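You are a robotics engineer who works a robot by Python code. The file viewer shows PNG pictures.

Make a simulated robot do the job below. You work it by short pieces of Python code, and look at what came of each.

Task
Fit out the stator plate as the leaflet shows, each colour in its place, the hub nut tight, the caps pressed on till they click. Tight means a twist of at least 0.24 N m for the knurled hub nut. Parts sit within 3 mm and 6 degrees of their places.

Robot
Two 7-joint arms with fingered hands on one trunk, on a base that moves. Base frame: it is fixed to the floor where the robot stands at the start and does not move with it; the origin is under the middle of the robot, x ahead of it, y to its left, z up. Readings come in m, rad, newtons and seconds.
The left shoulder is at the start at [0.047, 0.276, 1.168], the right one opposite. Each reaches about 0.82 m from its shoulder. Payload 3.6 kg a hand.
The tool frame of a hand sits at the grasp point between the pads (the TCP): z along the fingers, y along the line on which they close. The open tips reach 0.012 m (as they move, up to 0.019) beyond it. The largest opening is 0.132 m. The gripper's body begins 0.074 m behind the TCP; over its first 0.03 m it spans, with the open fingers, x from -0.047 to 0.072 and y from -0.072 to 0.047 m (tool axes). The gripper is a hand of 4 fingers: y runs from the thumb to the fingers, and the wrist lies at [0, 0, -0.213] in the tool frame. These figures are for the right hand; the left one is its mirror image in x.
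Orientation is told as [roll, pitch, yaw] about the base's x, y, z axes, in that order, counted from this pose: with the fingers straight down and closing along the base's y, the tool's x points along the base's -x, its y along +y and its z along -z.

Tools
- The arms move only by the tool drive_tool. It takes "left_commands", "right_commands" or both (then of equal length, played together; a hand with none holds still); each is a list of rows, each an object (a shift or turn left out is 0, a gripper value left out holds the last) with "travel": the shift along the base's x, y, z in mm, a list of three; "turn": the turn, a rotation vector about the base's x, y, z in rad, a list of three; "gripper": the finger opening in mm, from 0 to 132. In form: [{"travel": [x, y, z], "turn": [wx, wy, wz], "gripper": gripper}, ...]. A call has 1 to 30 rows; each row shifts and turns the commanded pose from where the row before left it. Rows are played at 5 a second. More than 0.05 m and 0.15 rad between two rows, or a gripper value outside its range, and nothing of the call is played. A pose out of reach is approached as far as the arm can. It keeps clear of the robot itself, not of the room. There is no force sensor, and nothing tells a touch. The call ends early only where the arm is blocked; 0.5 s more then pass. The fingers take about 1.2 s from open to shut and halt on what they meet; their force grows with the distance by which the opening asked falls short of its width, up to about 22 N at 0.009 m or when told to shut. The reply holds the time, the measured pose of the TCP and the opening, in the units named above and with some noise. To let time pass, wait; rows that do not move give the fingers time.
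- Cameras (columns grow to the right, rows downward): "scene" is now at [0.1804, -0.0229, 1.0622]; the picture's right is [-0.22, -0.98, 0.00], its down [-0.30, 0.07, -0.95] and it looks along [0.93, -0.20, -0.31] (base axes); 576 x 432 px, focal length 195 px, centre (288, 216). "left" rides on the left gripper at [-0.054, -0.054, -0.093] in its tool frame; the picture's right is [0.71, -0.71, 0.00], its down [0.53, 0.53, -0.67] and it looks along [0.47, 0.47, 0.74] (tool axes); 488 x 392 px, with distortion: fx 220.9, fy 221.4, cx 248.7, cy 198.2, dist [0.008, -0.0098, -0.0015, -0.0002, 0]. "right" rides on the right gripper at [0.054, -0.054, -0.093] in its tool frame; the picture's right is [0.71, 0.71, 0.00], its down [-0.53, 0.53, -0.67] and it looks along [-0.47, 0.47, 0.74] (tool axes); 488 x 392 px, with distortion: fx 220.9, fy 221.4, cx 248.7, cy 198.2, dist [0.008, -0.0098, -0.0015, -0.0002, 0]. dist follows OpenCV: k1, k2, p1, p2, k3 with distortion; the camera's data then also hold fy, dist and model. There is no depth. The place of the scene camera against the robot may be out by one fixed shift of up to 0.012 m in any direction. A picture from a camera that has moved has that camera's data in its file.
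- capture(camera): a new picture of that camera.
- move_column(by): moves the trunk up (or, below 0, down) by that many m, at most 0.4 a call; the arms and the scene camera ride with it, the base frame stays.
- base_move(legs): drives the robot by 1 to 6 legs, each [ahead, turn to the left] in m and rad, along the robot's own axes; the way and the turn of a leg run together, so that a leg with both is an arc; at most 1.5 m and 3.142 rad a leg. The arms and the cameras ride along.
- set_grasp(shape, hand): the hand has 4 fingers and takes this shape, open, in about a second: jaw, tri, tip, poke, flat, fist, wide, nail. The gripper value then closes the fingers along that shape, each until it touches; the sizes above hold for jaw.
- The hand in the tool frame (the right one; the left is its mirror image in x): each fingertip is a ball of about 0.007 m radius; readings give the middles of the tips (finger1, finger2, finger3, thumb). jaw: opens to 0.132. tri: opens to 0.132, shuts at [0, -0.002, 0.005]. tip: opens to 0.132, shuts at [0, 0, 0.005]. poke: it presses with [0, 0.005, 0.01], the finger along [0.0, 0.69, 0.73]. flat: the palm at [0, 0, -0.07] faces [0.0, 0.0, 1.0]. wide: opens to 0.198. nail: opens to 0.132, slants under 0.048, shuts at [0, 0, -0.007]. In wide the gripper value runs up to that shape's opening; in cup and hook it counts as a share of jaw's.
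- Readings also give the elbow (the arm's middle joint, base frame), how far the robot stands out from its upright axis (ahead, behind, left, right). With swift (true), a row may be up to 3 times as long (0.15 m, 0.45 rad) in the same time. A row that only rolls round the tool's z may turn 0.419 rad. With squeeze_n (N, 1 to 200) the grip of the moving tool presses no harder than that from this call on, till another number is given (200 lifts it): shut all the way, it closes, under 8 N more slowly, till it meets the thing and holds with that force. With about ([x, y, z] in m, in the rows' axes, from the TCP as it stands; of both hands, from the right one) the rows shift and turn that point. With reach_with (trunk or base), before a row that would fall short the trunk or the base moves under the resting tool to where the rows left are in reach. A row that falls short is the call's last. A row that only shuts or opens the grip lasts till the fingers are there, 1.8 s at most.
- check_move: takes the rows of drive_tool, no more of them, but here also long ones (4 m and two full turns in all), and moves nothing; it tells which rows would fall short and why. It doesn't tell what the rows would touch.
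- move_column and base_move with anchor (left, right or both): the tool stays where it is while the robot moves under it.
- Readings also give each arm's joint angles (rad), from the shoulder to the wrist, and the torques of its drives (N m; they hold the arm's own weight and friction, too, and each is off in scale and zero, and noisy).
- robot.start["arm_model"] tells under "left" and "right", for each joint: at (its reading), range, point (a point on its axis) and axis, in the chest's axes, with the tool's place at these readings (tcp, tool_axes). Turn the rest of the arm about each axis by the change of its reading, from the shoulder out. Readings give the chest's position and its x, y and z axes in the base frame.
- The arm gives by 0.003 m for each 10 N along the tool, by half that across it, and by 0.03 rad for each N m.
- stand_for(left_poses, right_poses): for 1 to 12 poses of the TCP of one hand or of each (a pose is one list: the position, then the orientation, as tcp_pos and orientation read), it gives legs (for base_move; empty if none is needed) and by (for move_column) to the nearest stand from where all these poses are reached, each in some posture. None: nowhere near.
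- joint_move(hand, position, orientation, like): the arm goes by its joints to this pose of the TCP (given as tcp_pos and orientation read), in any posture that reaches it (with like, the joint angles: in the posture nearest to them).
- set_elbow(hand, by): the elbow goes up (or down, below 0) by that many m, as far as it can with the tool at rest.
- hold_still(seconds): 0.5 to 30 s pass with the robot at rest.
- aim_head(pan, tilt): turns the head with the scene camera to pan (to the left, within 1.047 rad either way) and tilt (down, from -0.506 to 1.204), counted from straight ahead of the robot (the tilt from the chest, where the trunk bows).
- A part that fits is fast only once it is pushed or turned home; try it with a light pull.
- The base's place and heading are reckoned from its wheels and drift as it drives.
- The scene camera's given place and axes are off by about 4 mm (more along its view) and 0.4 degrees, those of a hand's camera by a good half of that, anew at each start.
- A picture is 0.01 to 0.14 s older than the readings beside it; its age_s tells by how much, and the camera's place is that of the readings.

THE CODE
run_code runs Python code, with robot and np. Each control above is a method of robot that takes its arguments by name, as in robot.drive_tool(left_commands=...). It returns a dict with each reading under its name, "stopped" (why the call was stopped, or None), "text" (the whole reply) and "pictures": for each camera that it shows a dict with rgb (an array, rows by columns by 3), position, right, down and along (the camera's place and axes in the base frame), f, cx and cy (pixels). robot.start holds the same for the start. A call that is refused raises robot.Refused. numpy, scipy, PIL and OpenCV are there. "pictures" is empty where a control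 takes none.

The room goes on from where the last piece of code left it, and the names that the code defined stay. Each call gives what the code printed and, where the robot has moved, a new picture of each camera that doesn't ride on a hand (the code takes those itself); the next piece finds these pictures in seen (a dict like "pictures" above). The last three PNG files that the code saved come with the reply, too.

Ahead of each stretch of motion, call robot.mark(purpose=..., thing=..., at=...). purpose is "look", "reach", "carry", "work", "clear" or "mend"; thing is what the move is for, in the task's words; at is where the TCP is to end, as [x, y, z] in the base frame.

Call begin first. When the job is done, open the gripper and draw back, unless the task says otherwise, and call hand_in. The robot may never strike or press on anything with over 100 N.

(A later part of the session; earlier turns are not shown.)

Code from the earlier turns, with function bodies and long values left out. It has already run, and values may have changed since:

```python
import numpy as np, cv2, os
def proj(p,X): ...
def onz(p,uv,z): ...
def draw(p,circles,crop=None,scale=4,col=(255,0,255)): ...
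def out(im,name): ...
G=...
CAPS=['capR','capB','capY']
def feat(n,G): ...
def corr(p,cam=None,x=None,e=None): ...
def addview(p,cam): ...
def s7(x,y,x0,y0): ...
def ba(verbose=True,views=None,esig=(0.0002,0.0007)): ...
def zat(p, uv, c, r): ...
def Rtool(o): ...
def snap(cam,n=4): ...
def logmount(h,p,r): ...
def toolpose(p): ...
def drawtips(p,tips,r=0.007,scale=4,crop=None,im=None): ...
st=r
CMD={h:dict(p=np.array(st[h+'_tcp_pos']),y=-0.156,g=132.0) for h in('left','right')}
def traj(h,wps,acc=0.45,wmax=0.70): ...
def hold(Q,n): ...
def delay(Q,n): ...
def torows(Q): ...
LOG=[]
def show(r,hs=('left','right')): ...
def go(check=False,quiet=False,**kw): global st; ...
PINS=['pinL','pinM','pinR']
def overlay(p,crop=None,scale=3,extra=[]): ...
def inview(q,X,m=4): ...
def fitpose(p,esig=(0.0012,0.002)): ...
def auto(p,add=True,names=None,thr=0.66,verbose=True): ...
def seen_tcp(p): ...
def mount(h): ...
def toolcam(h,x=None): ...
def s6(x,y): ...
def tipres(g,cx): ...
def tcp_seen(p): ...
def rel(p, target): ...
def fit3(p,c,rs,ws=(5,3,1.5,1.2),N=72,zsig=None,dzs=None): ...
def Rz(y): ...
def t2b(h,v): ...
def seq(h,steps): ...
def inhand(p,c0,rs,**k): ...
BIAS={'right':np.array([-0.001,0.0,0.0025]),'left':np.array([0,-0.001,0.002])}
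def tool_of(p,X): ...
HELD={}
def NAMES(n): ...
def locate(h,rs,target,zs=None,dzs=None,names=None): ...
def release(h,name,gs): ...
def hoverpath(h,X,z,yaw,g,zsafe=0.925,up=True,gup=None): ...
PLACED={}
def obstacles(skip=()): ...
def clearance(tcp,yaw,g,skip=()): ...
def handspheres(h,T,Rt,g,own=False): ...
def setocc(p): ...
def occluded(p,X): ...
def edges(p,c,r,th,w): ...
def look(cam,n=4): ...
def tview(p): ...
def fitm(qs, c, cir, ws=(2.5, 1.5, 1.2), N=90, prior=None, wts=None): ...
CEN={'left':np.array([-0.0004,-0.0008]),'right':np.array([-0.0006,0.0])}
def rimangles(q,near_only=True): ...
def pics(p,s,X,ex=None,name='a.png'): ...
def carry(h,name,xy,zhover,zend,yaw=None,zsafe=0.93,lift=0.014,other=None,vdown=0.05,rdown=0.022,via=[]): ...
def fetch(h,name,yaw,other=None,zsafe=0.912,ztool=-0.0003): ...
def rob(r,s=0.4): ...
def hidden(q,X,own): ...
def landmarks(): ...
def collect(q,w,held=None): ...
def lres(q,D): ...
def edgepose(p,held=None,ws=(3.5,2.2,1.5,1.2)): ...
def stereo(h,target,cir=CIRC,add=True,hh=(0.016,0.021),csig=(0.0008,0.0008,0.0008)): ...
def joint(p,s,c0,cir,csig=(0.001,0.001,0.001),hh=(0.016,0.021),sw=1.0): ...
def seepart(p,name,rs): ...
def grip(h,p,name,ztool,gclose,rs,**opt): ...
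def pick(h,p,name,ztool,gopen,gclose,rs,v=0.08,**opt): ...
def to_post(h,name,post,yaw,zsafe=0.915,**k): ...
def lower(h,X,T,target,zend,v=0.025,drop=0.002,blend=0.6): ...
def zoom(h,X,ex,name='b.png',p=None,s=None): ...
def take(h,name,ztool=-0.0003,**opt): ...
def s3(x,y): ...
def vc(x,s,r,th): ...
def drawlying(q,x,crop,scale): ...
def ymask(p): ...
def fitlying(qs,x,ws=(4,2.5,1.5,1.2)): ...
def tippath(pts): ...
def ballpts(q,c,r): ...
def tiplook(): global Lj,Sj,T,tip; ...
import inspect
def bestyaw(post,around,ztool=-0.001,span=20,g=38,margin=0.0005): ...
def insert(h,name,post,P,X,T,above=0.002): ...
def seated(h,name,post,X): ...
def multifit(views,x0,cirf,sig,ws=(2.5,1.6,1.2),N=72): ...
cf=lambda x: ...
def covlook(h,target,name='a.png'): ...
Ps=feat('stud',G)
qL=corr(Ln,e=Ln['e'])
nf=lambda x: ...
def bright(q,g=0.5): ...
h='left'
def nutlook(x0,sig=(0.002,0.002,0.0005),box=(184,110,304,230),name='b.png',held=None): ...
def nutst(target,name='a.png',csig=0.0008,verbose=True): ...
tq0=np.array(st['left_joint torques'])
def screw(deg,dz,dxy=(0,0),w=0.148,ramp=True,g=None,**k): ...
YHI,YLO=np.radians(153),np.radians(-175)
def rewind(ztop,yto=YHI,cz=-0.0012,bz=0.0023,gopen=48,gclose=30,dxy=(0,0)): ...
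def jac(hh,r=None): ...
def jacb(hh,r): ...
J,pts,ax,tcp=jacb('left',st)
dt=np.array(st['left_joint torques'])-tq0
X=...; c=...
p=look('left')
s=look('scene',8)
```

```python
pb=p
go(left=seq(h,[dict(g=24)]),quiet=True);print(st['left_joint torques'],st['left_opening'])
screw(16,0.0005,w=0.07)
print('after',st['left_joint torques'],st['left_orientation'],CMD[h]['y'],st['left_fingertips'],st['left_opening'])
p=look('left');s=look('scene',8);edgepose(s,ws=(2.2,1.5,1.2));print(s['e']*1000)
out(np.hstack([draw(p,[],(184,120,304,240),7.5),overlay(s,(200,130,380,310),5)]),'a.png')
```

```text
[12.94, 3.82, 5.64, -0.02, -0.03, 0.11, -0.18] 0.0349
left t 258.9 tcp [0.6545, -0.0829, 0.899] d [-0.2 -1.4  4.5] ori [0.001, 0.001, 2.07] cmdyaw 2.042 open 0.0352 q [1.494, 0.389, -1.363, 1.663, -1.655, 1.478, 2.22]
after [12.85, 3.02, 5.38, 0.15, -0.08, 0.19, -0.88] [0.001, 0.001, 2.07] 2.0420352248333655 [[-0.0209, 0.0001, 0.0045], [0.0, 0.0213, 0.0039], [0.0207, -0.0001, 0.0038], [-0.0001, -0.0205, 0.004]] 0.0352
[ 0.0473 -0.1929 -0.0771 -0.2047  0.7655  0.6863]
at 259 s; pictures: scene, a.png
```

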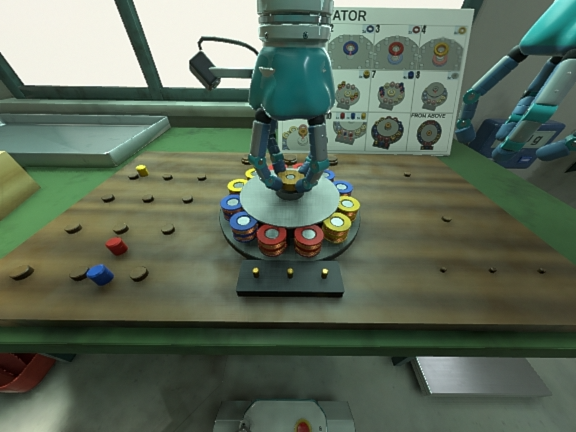

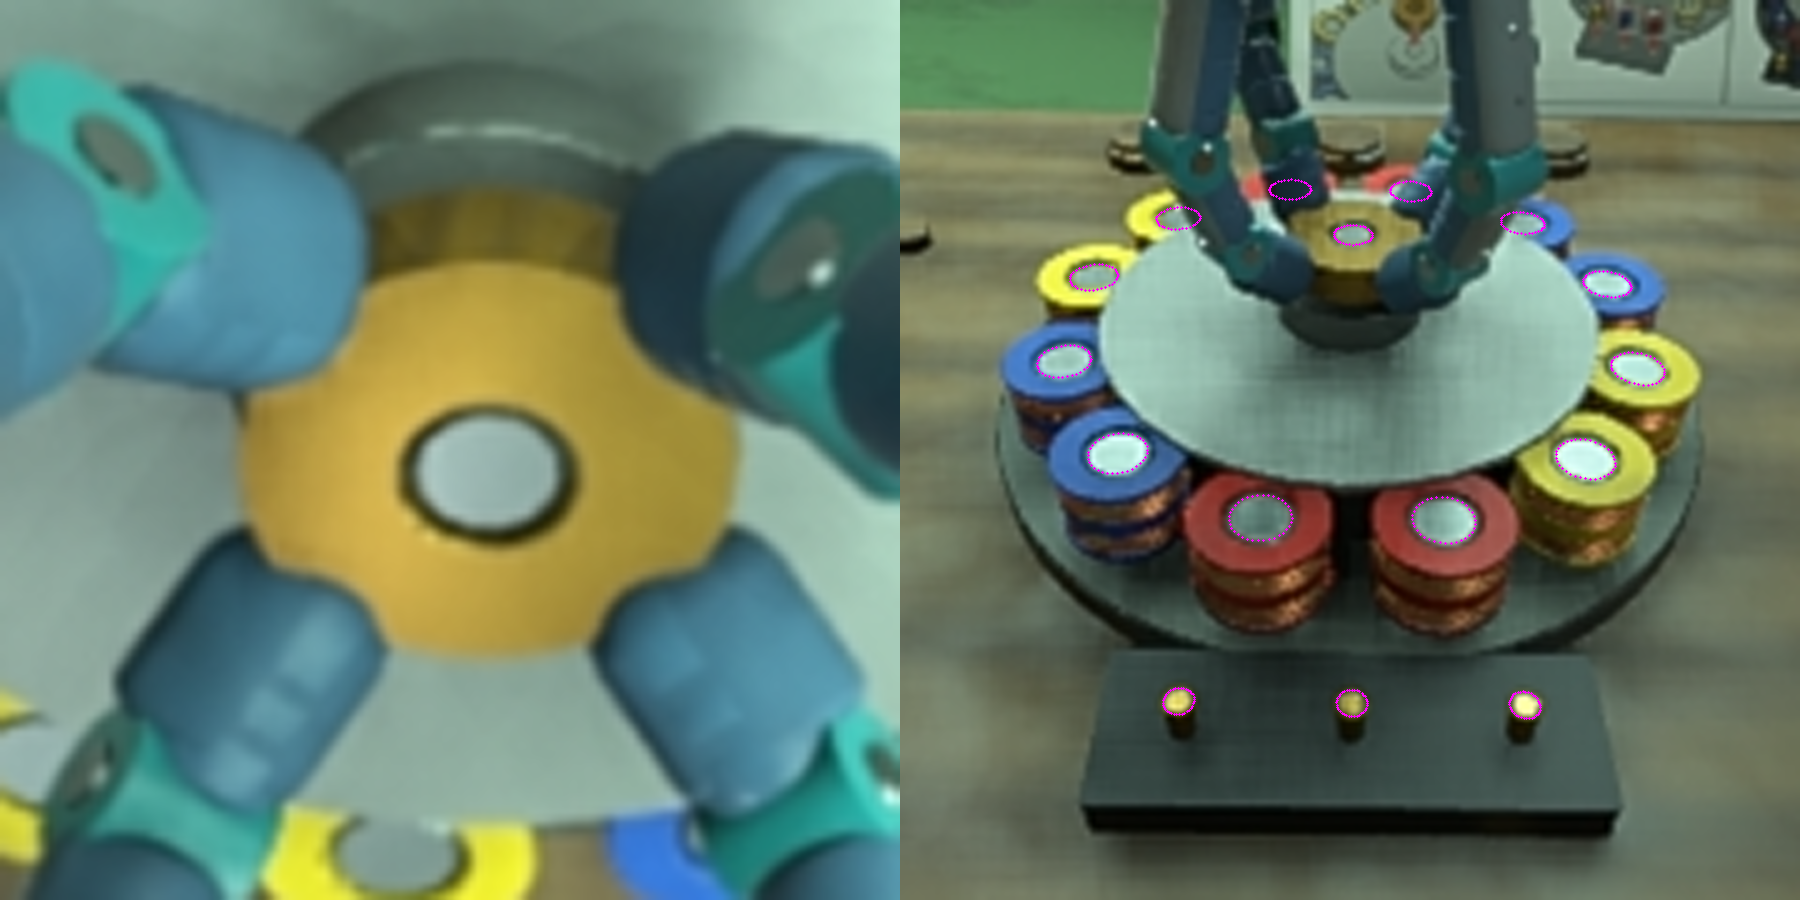

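```python
qS=corr(s,e=s['e'])
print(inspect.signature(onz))
pg=[(137,271),(77,271),(132,174),(167,175.5),(120,227),(72,228),(167,228)]
PEG=[onz(qS,np.array(u,float),0.844) for u in pg];print(np.round(PEG,4))
for n in CAPS: print(n,feat(n,G))
for n in PINS: print(n,feat(n,G),[(y,round(float(clearance(feat(n,G)*[1,1,0]+[0,0,0.867],np.radians(y),24,[n])[0]*1000),1)) for y in (21,26,31,36,41,46,51)])
out(np.hstack([draw(qS,[(np.array(P_),0.007) for P_ in PEG],(55,140,215,300),6),draw(qS,[],(170,150,202,182),30)]),'b.png')
for n in PINS:
    dp=(feat(n,G)*[1,1,0]+[0,0,0.862]-CMD['left']['p'])*1000
    print(n,robot.check_move(left_commands=[dict(travel=[0,0,25]),dict(travel=[dp[0],dp[1],0],turn=[0,0,np.radians(36)-CMD['left']['y']]),dict(travel=[0,0,dp[2]-25])])['text'].split('\n')[0])
```

```text
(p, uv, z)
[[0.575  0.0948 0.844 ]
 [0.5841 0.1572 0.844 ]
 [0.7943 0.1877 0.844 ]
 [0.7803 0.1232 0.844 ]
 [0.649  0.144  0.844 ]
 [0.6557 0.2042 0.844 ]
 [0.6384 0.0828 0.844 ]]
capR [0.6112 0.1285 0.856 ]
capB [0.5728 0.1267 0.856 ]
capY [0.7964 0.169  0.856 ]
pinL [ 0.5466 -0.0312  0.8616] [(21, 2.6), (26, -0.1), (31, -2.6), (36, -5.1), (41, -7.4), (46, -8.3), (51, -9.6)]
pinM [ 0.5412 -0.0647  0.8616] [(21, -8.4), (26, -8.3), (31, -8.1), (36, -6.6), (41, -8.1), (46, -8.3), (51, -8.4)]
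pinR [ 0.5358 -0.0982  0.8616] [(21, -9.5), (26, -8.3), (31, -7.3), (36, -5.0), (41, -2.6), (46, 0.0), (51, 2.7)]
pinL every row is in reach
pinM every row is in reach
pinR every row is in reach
at 259 s; pictures: scene, b.png
```

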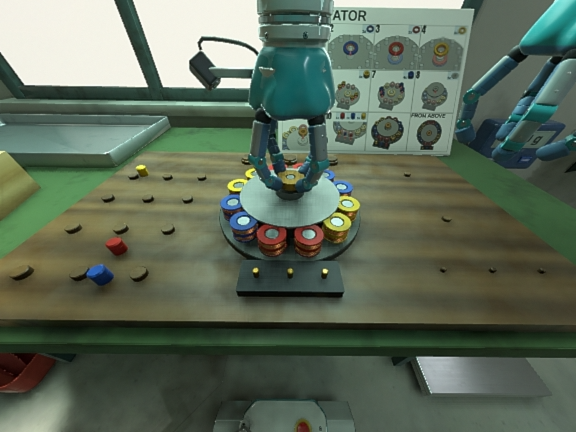

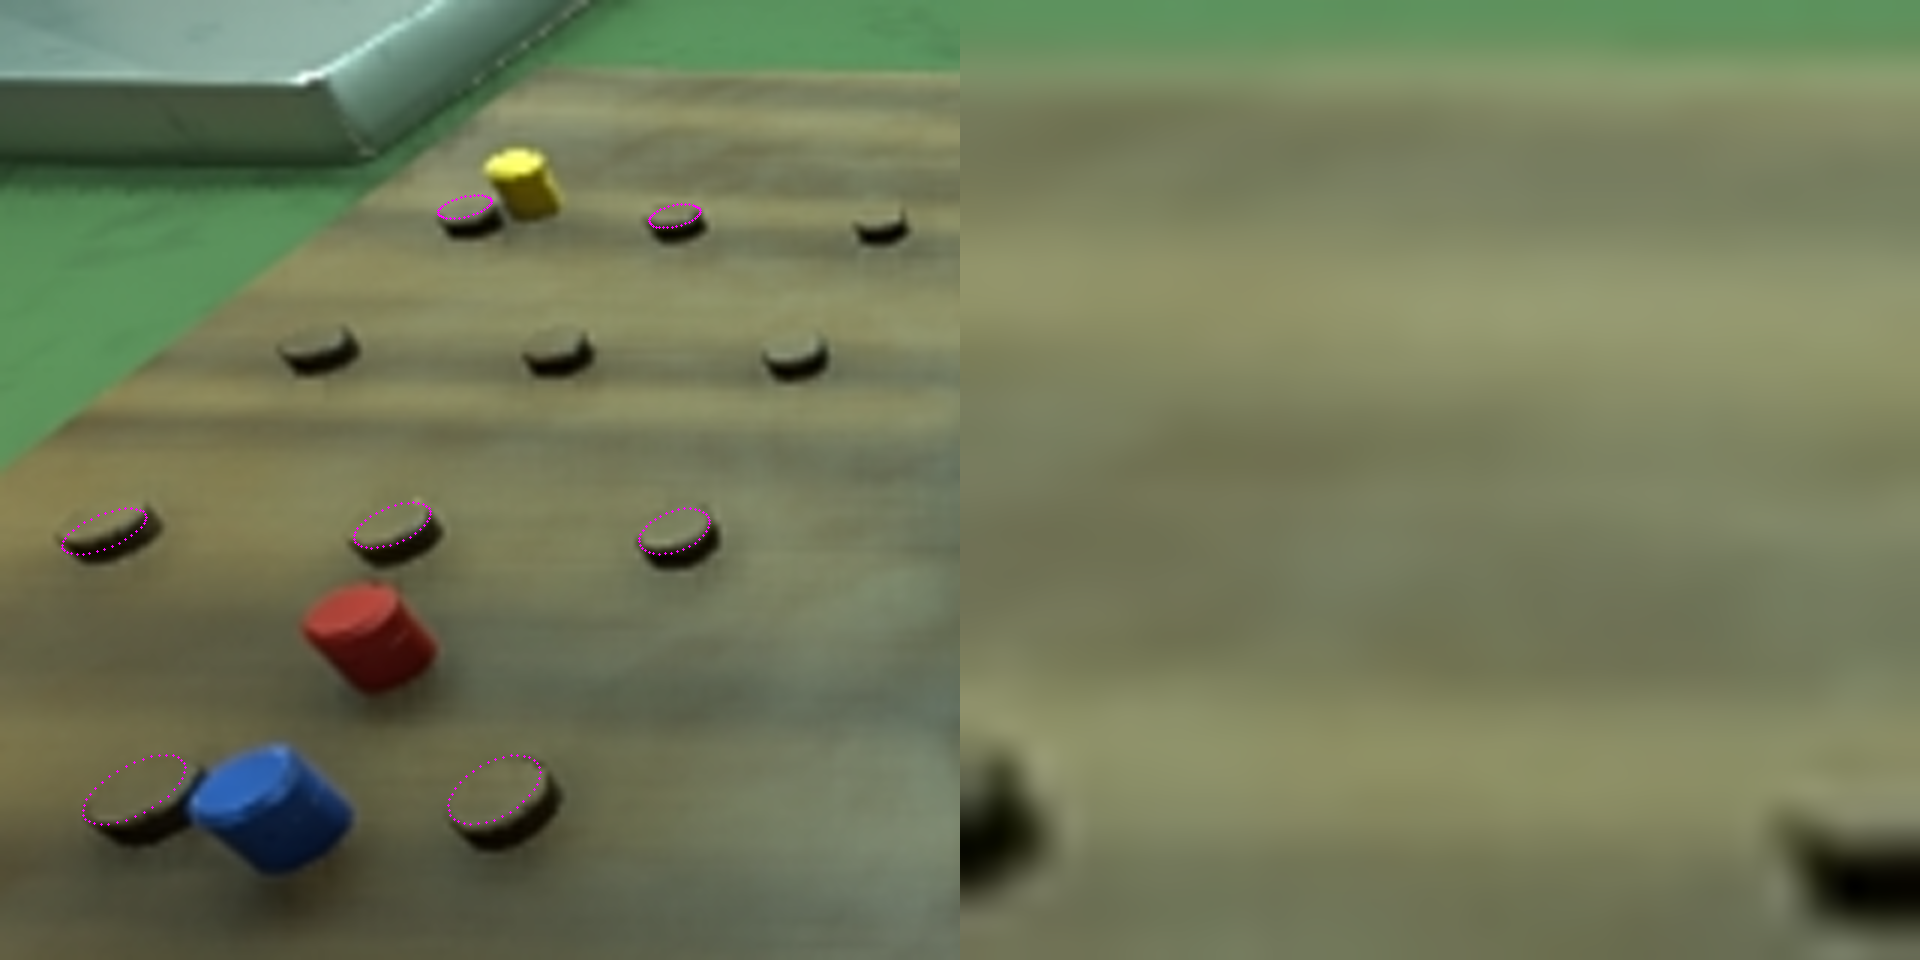

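```python
def cltab(pin,z,g,capped=()):
    P0=dict(PLACED)
    for k in capped: PLACED[k]='x'
    o=[]
    for y in range(-24,67,5):
        cc=clearance(feat(pin,G)*[1,1,0]+[0,0,z],np.radians(y),g,[pin]);o.append('%d:%.1f%s'%(y,cc[0]*1000,cc[1][-1]))
    PLACED.clear();PLACED.update(P0);print(pin,z,g,capped,' '.join(o))
for g in (10,20):
    cltab('pinM',0.868,g);cltab('pinL',0.868,g,['pinM']);cltab('pinR',0.868,g,['pinM']);cltab('pinL',0.868,g)
# block top height
ex=[]
pm=feat('pinM',G);ua=np.array([np.cos(G['pa']),np.sin(G['pa']),0]);print(G['pa'],G['upin'],G['dpin'],G['zpin'])
out(draw(qS,[(feat(n,G),0.003) for n in PINS]+[(feat(n,G)*[1,1,0]+[0,0,0.8515],0.003,(0,255,255)) for n in PINS],(230,245,350,305),16),'b.png')
```

```text
pinM 0.868 10 () -24:-4.86 -19:-3.96 -14:-2.76 -9:-1.15 -4:-2.75 1:-3.95 6:-4.85 11:-5.55 16:-5.75 21:-5.65 26:-5.35 31:-4.55 36:-3.66 41:-4.56 46:-5.36 51:-5.76 56:-5.76 61:-5.46 66:-4.86
pinL 0.868 10 ['pinM'] -24:-6.85 -19:-6.45 -14:-6.05 -9:-5.15 -4:-4.5M 1:-4.0M 6:-3.1M 11:-1.7M 16:-0.1M 21:1.7M 26:1.15 31:-1.05 36:-2.95 41:-4.55 46:-5.75 51:-6.35 56:-6.65 61:-6.95 66:-6.85
pinR 0.868 10 ['pinM'] -24:-3.1M -19:-4.0M -14:-4.5M -9:-5.16 -4:-6.06 1:-6.46 6:-6.86 11:-6.96 16:-6.66 21:-6.36 26:-5.66 31:-4.46 36:-2.86 41:-0.96 46:1.26 51:1.6M 56:-0.2M 61:-1.8M 66:-3.1M
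pinL 0.868 10 () -24:-6.85 -19:-6.45 -14:-6.05 -9:-5.15 -4:-3.65 1:-1.85 6:0.25 11:2.35 16:4.65 21:3.35 26:1.15 31:-1.05 36:-2.95 41:-4.55 46:-5.75 51:-6.35 56:-6.65 61:-6.95 66:-6.85
pinM 0.868 20 () -24:-7.06 -19:-5.86 -14:-4.36 -9:-2.55 -4:-4.45 1:-5.85 6:-7.05 11:-7.65 16:-7.65 21:-7.65 26:-7.55 31:-6.65 36:-5.36 41:-6.76 46:-7.56 51:-7.66 56:-7.66 61:-7.66 66:-7.06
pinL 0.868 20 ['pinM'] -24:-9.15 -19:-8.55 -14:-7.65 -9:-7.05 -4:-6.5M 1:-6.1M 6:-5.0M 11:-3.3M 16:-1.4M 21:0.8M 26:0.35 31:-2.05 36:-4.35 41:-6.25 46:-7.55 51:-8.05 56:-8.95 61:-9.35 66:-9.15
pinR 0.868 20 ['pinM'] -24:-5.1M -19:-6.2M -14:-6.5M -9:-7.06 -4:-7.66 1:-8.56 6:-9.16 11:-9.36 16:-8.96 21:-8.06 26:-7.56 31:-6.26 36:-4.26 41:-2.06 46:0.46 51:0.7M 56:-1.4M 61:-3.4M 66:-5.1M
pinL 0.868 20 () -24:-9.15 -19:-8.55 -14:-7.65 -9:-7.05 -4:-5.25 1:-3.05 6:-0.75 11:1.75 16:4.25 21:2.85 26:0.35 31:-2.05 36:-4.35 41:-6.25 46:-7.55 51:-8.05 56:-8.95 61:-9.35 66:-9.15
-0.1586087430586904 -0.11563854950911721 0.03392342176157101 0.8615762797750759
at 259 s; pictures: b.png
```

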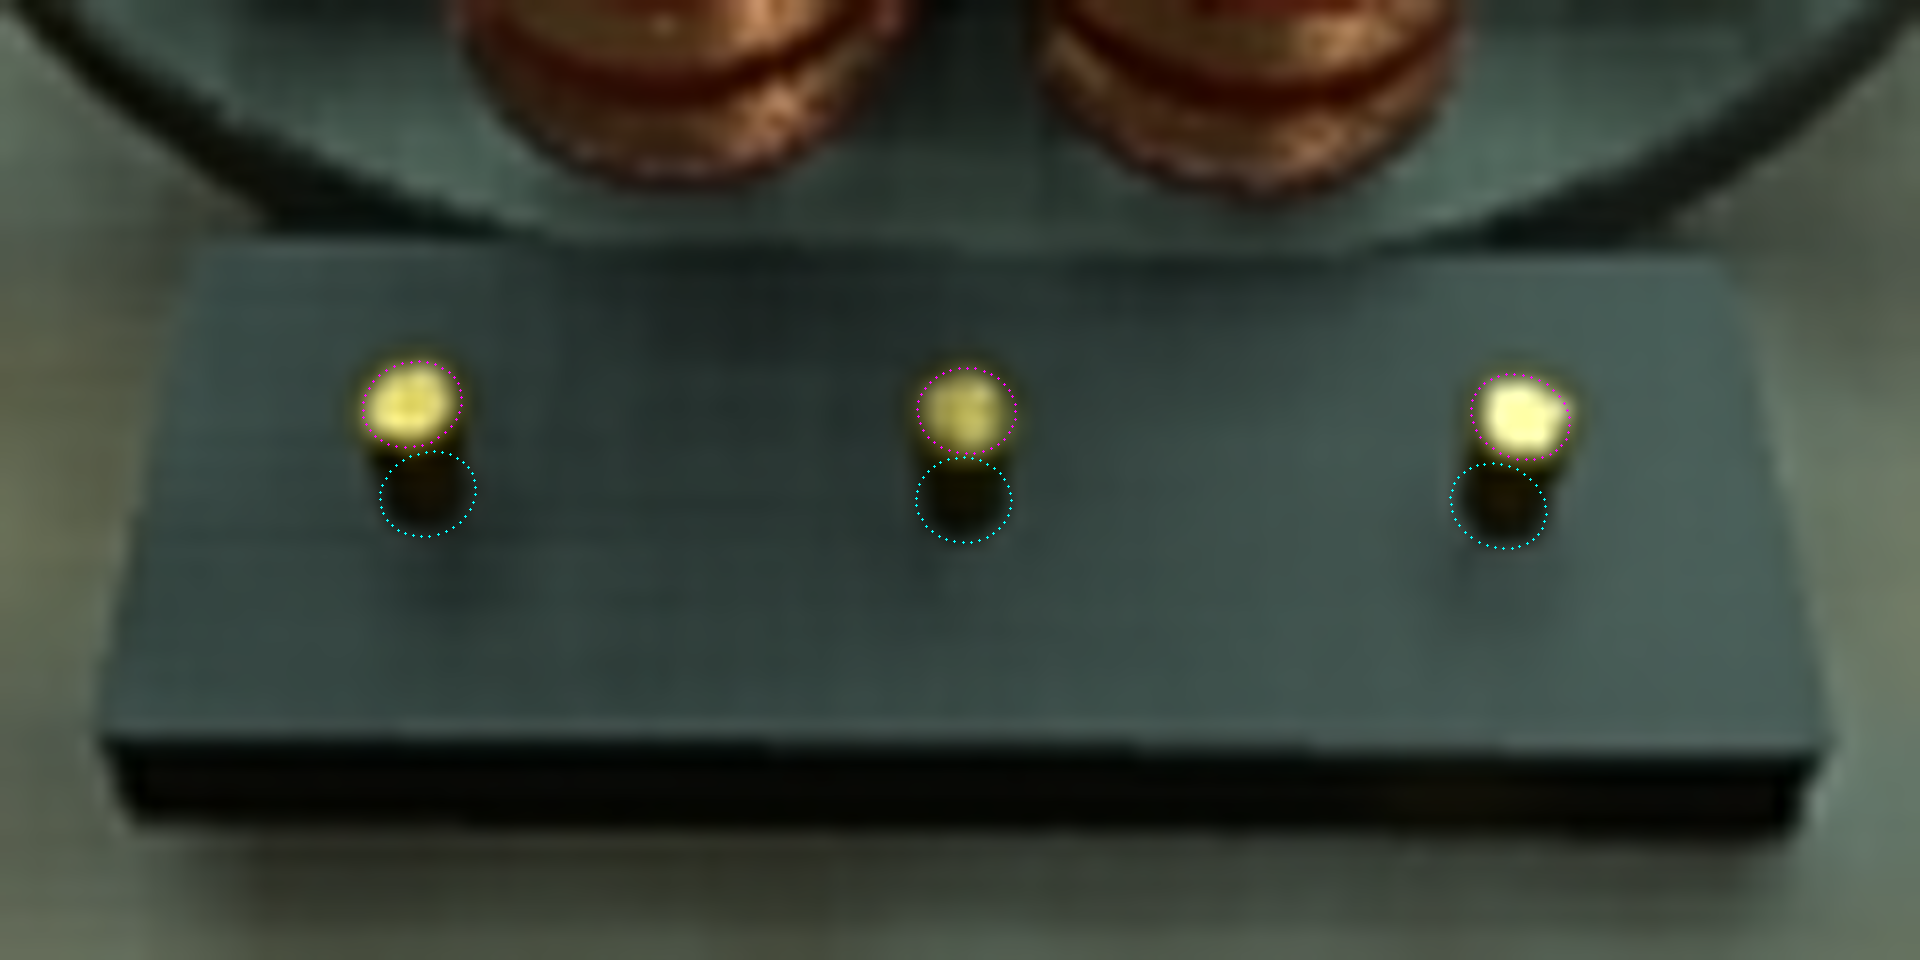

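```python
h='left';PLACED['stud']='nut'
Xb=feat('capB',G);print([(y,round(float(clearance(Xb,np.radians(y),26,['capB'])[0]*1000),1)) for y in range(30,80,10)])
Q0=seq(h,[dict(g=38,y=CMD[h]['y']+0.015),dict(g=48,d=[0,0,0.001])])
C0=dict(CMD[h]);CMD[h]=dict(p=Q0[-1,:3].copy(),y=Q0[-1,3],g=48.)
Wl=hoverpath(h,Xb,Xb[2]+0.028,np.radians(48),30,zsafe=0.922);Wl[0]['r']=0.012
Q1=hold(traj(h,Wl),1);CMD[h]=C0
r=go(check=True,left=np.vstack([Q0,Q1[1:]]))
assert 'every row is in reach' in r['text']
robot.mark(purpose='clear',thing='hub nut',at=[float(v) for v in Q0[-1,:3]+BIAS[h]])
go(left=Q0,quiet=True);print(st['left_opening'],st['left_joint torques'])
assert st['left_opening']>0.044
robot.mark(purpose='reach',thing='blue cap',at=[float(v) for v in Xb])
go(left=Q1)
p=look('left');edgepose(p);s=look('scene',8);edgepose(s,ws=(2.2,1.5,1.2));qL=corr(p,e=p['e']);qS=corr(s,e=s['e']);print(p['e']*1000,s['e']*1000)
ex=[(Xb,0.0072),(Xb-[0,0,0.016],0.0075)]
out(np.hstack([draw(qL,ex,(184,100,304,220),7.5),draw(qS,ex,(60,225,135,300),12)]),'b.png')
out(draw(qS,[],(210,140,370,300),6),'a.png')
```

```text
[(30, 2.1), (40, 7.0), (50, 9.7), (60, 4.7), (70, 0.0)]
15 rows every row is in reach
left fingertips at the last pose, as now bent (base frame): [[0.587, 0.141, 0.882], [0.557, 0.14, 0.882], [0.559, 0.11, 0.882], [0.589, 0.112, 0.882]]
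0.0418 [12.87, 4.44, 5.25, -0.36, 0.06, 0.2, 0.08]
Traceback (most recent call last):
  File "code119", line 11, in <module>
    assert st['left_opening']>0.044
           ^^^^^^^^^^^^^^^^^^^^^^^^
AssertionError
at 260 s; pictures: scene
```

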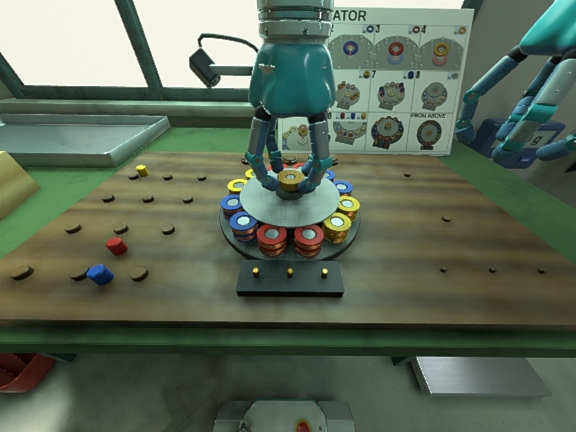

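```python
r=robot.capture(camera='left');print({k:r[k] for k in r if 'left_open' in k or 'left_finger' in k})
assert r.get('left_opening',0.047)>0.044
robot.mark(purpose='reach',thing='blue cap',at=[float(v) for v in Xb])
go(left=Q1)
p=look('left');edgepose(p);s=look('scene',8);edgepose(s,ws=(2.2,1.5,1.2));qL=corr(p,e=p['e']);qS=corr(s,e=s['e']);print(p['e']*1000,s['e']*1000)
ex=[(Xb,0.0072),(Xb-[0,0,0.016],0.0075)]
out(np.hstack([draw(qL,ex,(184,100,304,220),7.5),draw(qS,ex,(60,225,135,300),12)]),'b.png')
out(draw(qS,[],(210,140,370,300),6),'a.png')
```

```text
{}
left t 262.7 tcp [0.5737, 0.1271, 0.8848] d [-0.   0.1  3.3] ori [0.002, 0.001, 0.837] cmdyaw 0.838 open 0.0294 q [1.274, 1.023, -1.4, 2.464, -1.799, 1.431, 1.134]
[-1.2667  0.5204  0.1184  0.619   0.3954  0.221 ] [ 0.0142 -0.164  -0.0036 -0.0107  0.7755  0.2699]
at 263 s; pictures: scene, b.png, a.png
```

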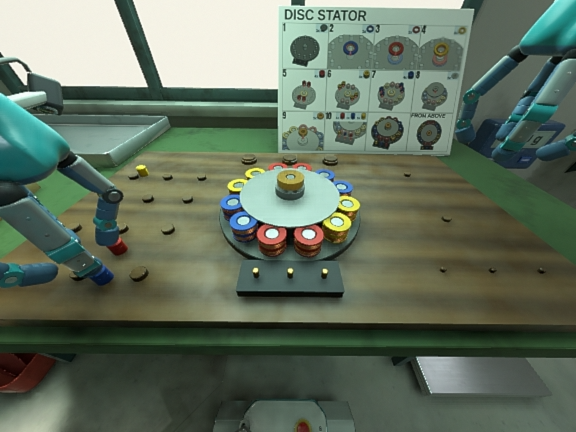

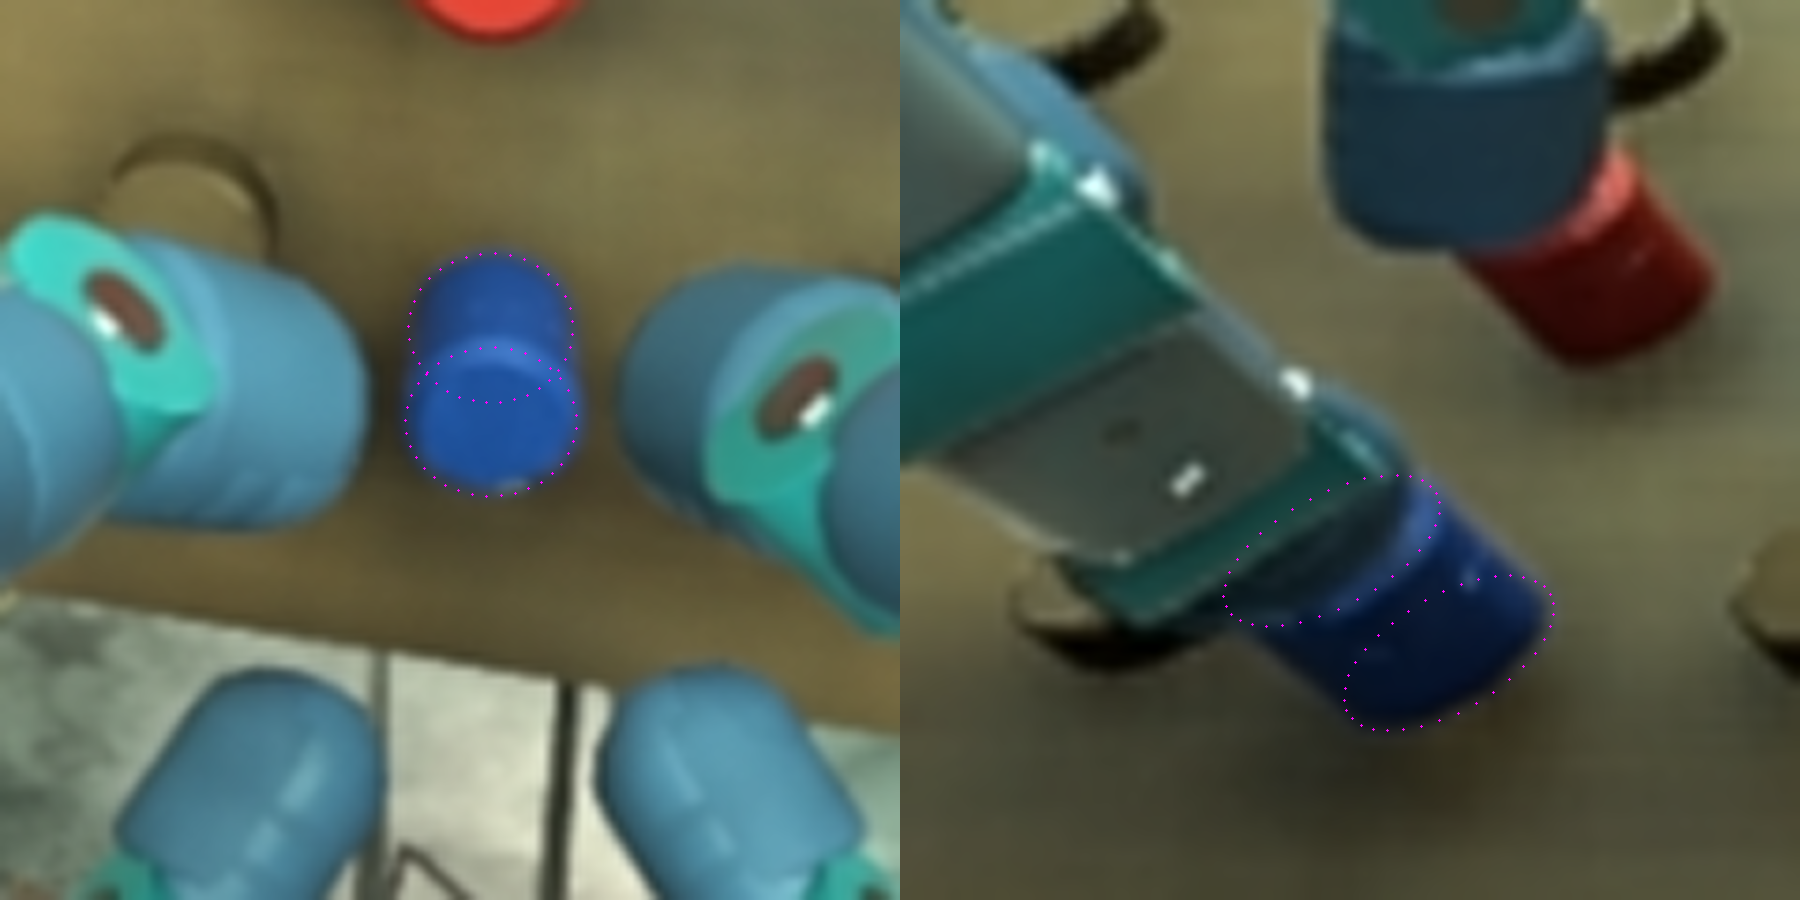

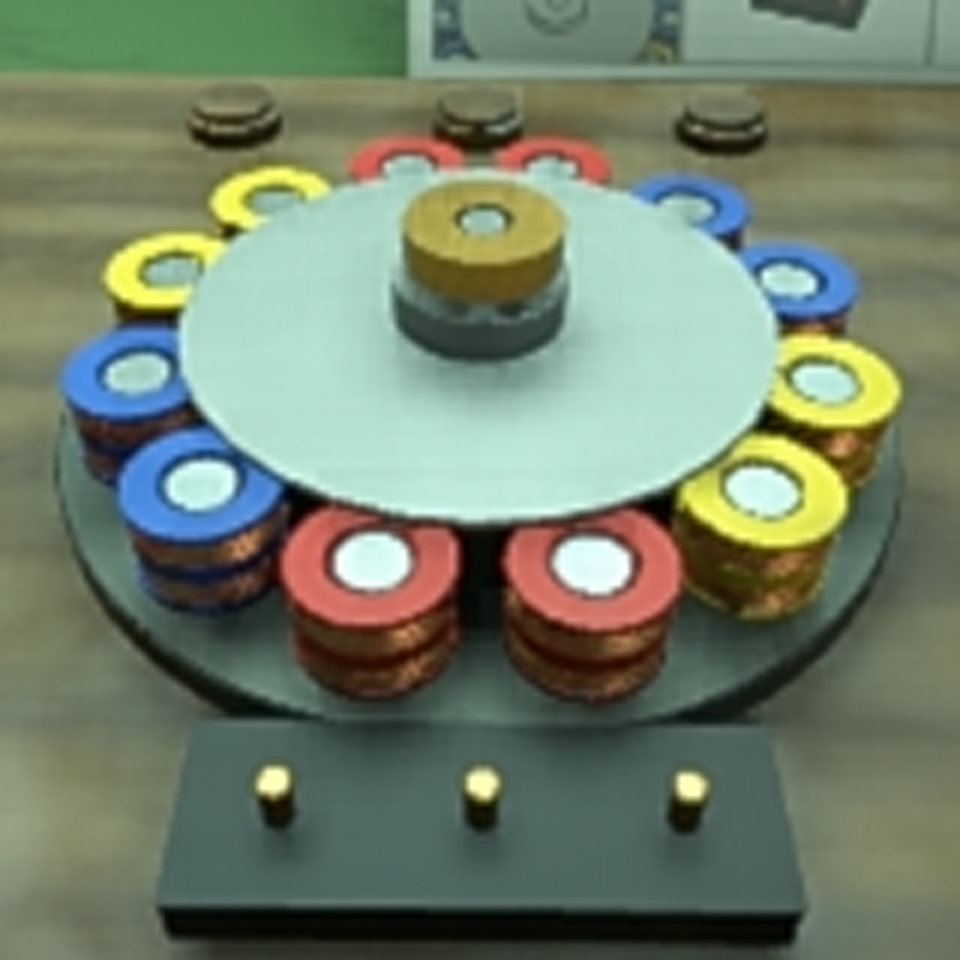

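```python
Lc,Sc=p,s
kf=lambda x:[(x[:3],x[3],'all'),(x[:3]-[0,0,x[5]],x[4],'all'),(np.r_[x[:2],x[6]],x[4],'near')]
xk,sd,info=multifit([qL,qS],np.r_[Xb,0.0061,0.0075,0.0014,0.840],kf,np.array([0.001,0.001,0.001,0.0005,0.0003,0.0005,0.0005]),ws=(1.2,1.0,0.8))
print(xk,sd*1000,info,tool_of(Lc,xk[:3])*1000,(tcp_seen(Lc)[0]-CMD[h]['p'])*1000)
ex=[(C,r) for C,r,m in kf(xk)]
out(np.hstack([draw(bright(qL,0.7),ex,(228,126,272,172),20),draw(bright(qS,0.7),ex,(80,250,126,296),20)]),'b.png')
out(overlay(Lc,(0,0,488,392),2.5),'a.png')
```

```text
[0.5731 0.1266 0.8572 0.0061 0.0075 0.0019 0.8405] [0.0825 0.0569 0.1877 0.0683 0.0538 0.1782 0.1696] [(0, 0, 59, 0.18), (0, 1, 69, 0.19), (0, 2, 29, 0.1), (1, 1, 23, 0.22), (1, 2, 29, 0.29)] [-0.0064 -0.5038 27.2813] [-0.9047 -0.0481  3.0185]
at 263 s; pictures: b.png, a.png
```

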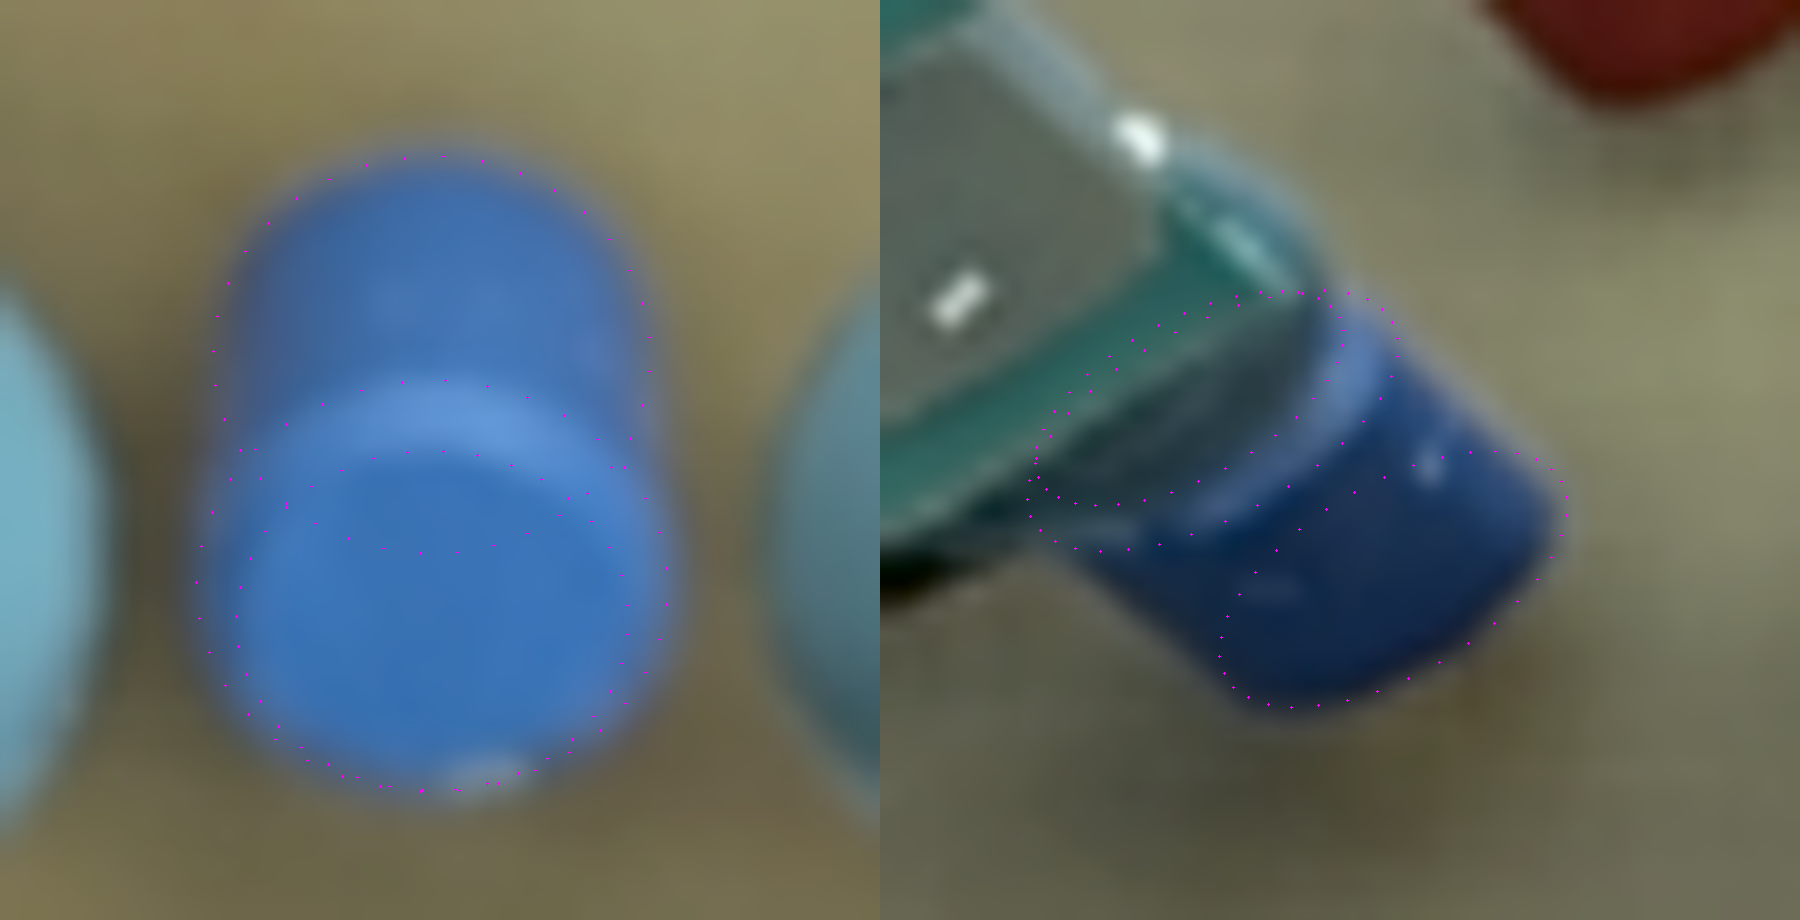

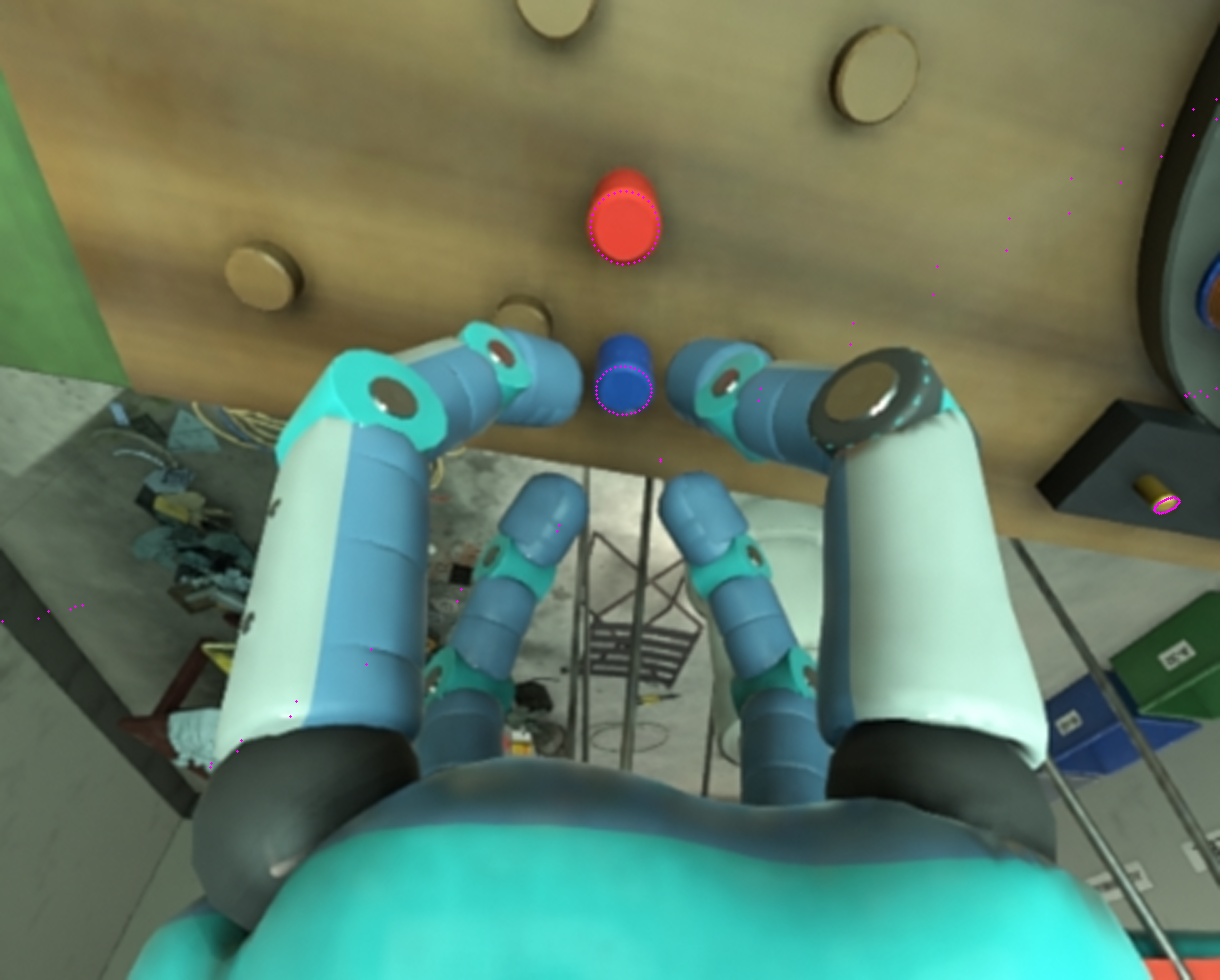

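```python
ZCAP=0.8571;G['zcap']=0.8558
kc=lambda x:[(x[:3],0.0061,'all'),(x[:3]-[0,0,0.0019],0.0075,'all'),(x[:3]-[0,0,0.0167],0.0075,'near')]
def caplook(x0,sig=(0.001,0.001,0.0002),name='b.png',ws=(1.8,1.2,0.8)):
    p=look('left');edgepose(p);s=look('scene',6);edgepose(s,ws=(2.2,1.5,1.2));qs=[corr(p,e=p['e']),corr(s,e=s['e'])]
    x,sd,info=multifit(qs[:1],np.array(x0),kc,np.array(sig),ws=ws);c=tool_of(p,x)
    print('cap',np.round(x,4),'tool',np.round(c*1000,2),'bias',np.round((tcp_seen(p)[0]-CMD['left']['p'])*1000,1),info,'e',np.round(p['e']*1000,1))
    ex=[(C,r) for C,r,m in kc(x)];u=proj(qs[1],x).astype(int);v=proj(qs[0],x).astype(int)
    out(np.hstack([draw(bright(qs[0],0.8),ex,(v[0]-45,v[1]-50,v[0]+45,v[1]+40),10),draw(bright(qs[1],0.8),ex,(u[0]-45,u[1]-50,u[0]+45,u[1]+40),10)]),name)
    return p,s,x,c
def capdown(p,x,thing,cz=-0.0012):
    b=tcp_seen(p)[0]-CMD[h]['p'];tg=x[:3]+[0,0,cz]-t2b(h,[*CEN[h],0]);pc=tg-(0.6*b+0.4*np.array([-0.0006,-0.0015,0.0025]))
    robot.mark(purpose='reach',thing=thing,at=[float(v) for v in tg])
    go(left=[dict(p=pc+[0,0,0.5*(CMD[h]['p'][2]-pc[2])],v=0.07,r=0.01),dict(p=pc,g=25,v=0.05)])
capdown(Lc,xk[:3],'blue cap')
p,s,x,c=caplook(np.r_[xk[:2],ZCAP])
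```

```text
left t 263.7 tcp [0.5728, 0.1266, 0.858] d [-0.2 -0.9  4.8] ori [0.002, -0.001, 0.839] cmdyaw 0.838 open 0.0242 q [1.239, 0.997, -1.461, 2.438, -1.887, 1.401, 1.141]
cap [0.5724 0.1266 0.8573] tool [-0.76 -0.05  0.46] bias [-1.2 -1.4  4.5] [(0, 0, 51, 0.1), (0, 1, 66, 0.18), (0, 2, 18, 0.21)] e [-0.6  0.3  0.   0.1  0.1 -0. ]
at 264 s; pictures: scene, b.png
```

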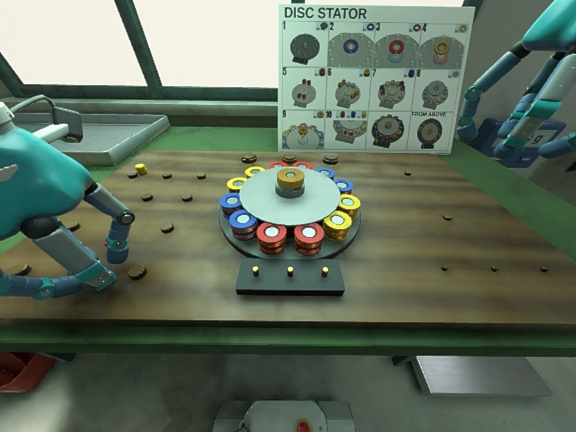

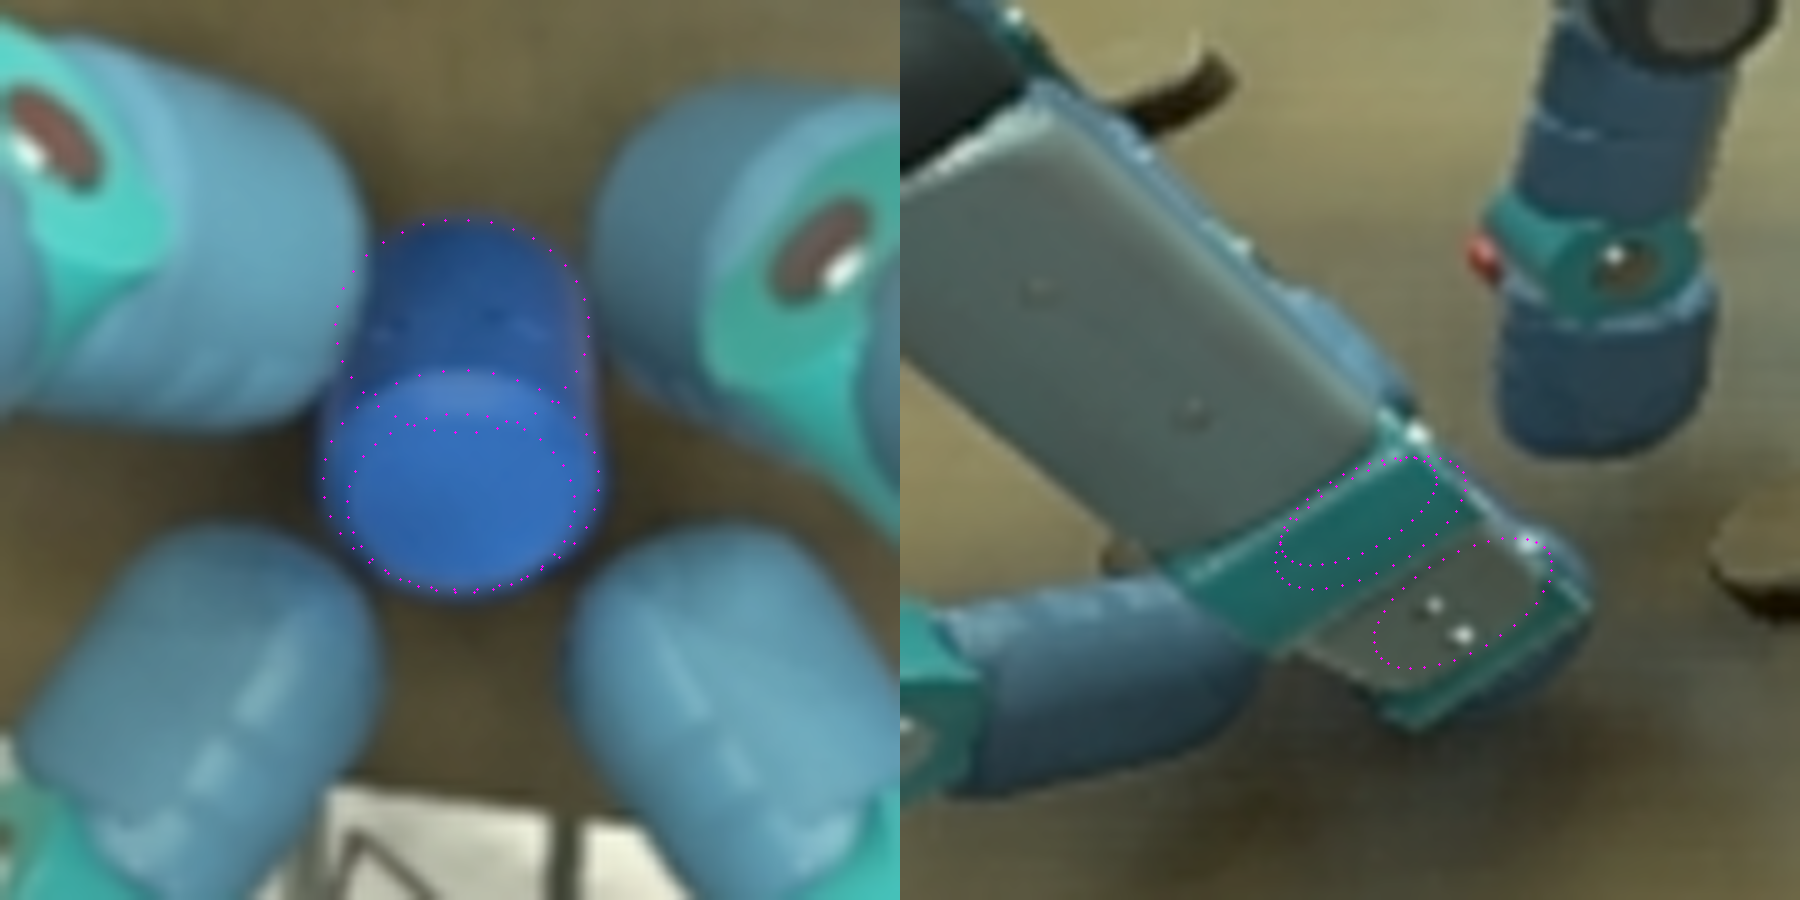

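```python
print(LOG[-2]['left_joint torques'],st['left_joint torques'],st['left_fingertips'])
def capgrip(x,c,cz=-0.0015):
    d=np.array([c[0]-CEN[h][0],c[1]-CEN[h][1],c[2]-cz])
    if np.linalg.norm(d[:2])<0.0009: d[:2]=0
    if abs(d[2])<0.0006: d[2]=0
    go(left=seq(h,[dict(d=t2b(h,d),g=21),dict(g=17),dict(g=9)]))
    p,s,x,c=caplook(x);print(st['left_fingertips'],st['left_joint torques']);return p,s,x,c
p,s,x,c=capgrip(x,c)
```

```text
[9.6, 4.14, 4.06, 0.52, 0.05, 0.22, 0.17] [8.68, 4.3, 3.84, 0.79, -0.07, 0.12, 0.14] [[-0.0184, -0.0004, 0.0047], [-0.0002, 0.018, 0.0041], [0.0172, -0.0002, 0.0042], [0.0001, -0.0173, 0.0055]]
left t 264.9 tcp [0.5718, 0.1259, 0.8561] d [-1.2 -1.6  4.9] ori [0.002, 0.001, 0.839] cmdyaw 0.838 open 0.0181 q [1.234, 0.995, -1.461, 2.436, -1.89, 1.401, 1.141]
cap [0.5714 0.1259 0.8572] tool [ 0.39 -0.06 -1.1 ] bias [-1.4 -1.2  4.9] [(0, 0, 48, 0.38), (0, 1, 40, 0.31), (0, 2, 9, 0.16)] e [ 0.3 -0.1  0.3 -0.  -0.  -0.1]
[[-0.0109, 0.0002, 0.0028], [-0.0001, 0.01, 0.0023], [0.0109, -0.0004, 0.0032], [0.0003, -0.0111, 0.0032]] [9.57, 4.83, 3.89, 0.4, 0.04, 0.1, 0.09]
at 265 s; pictures: scene, b.png
```

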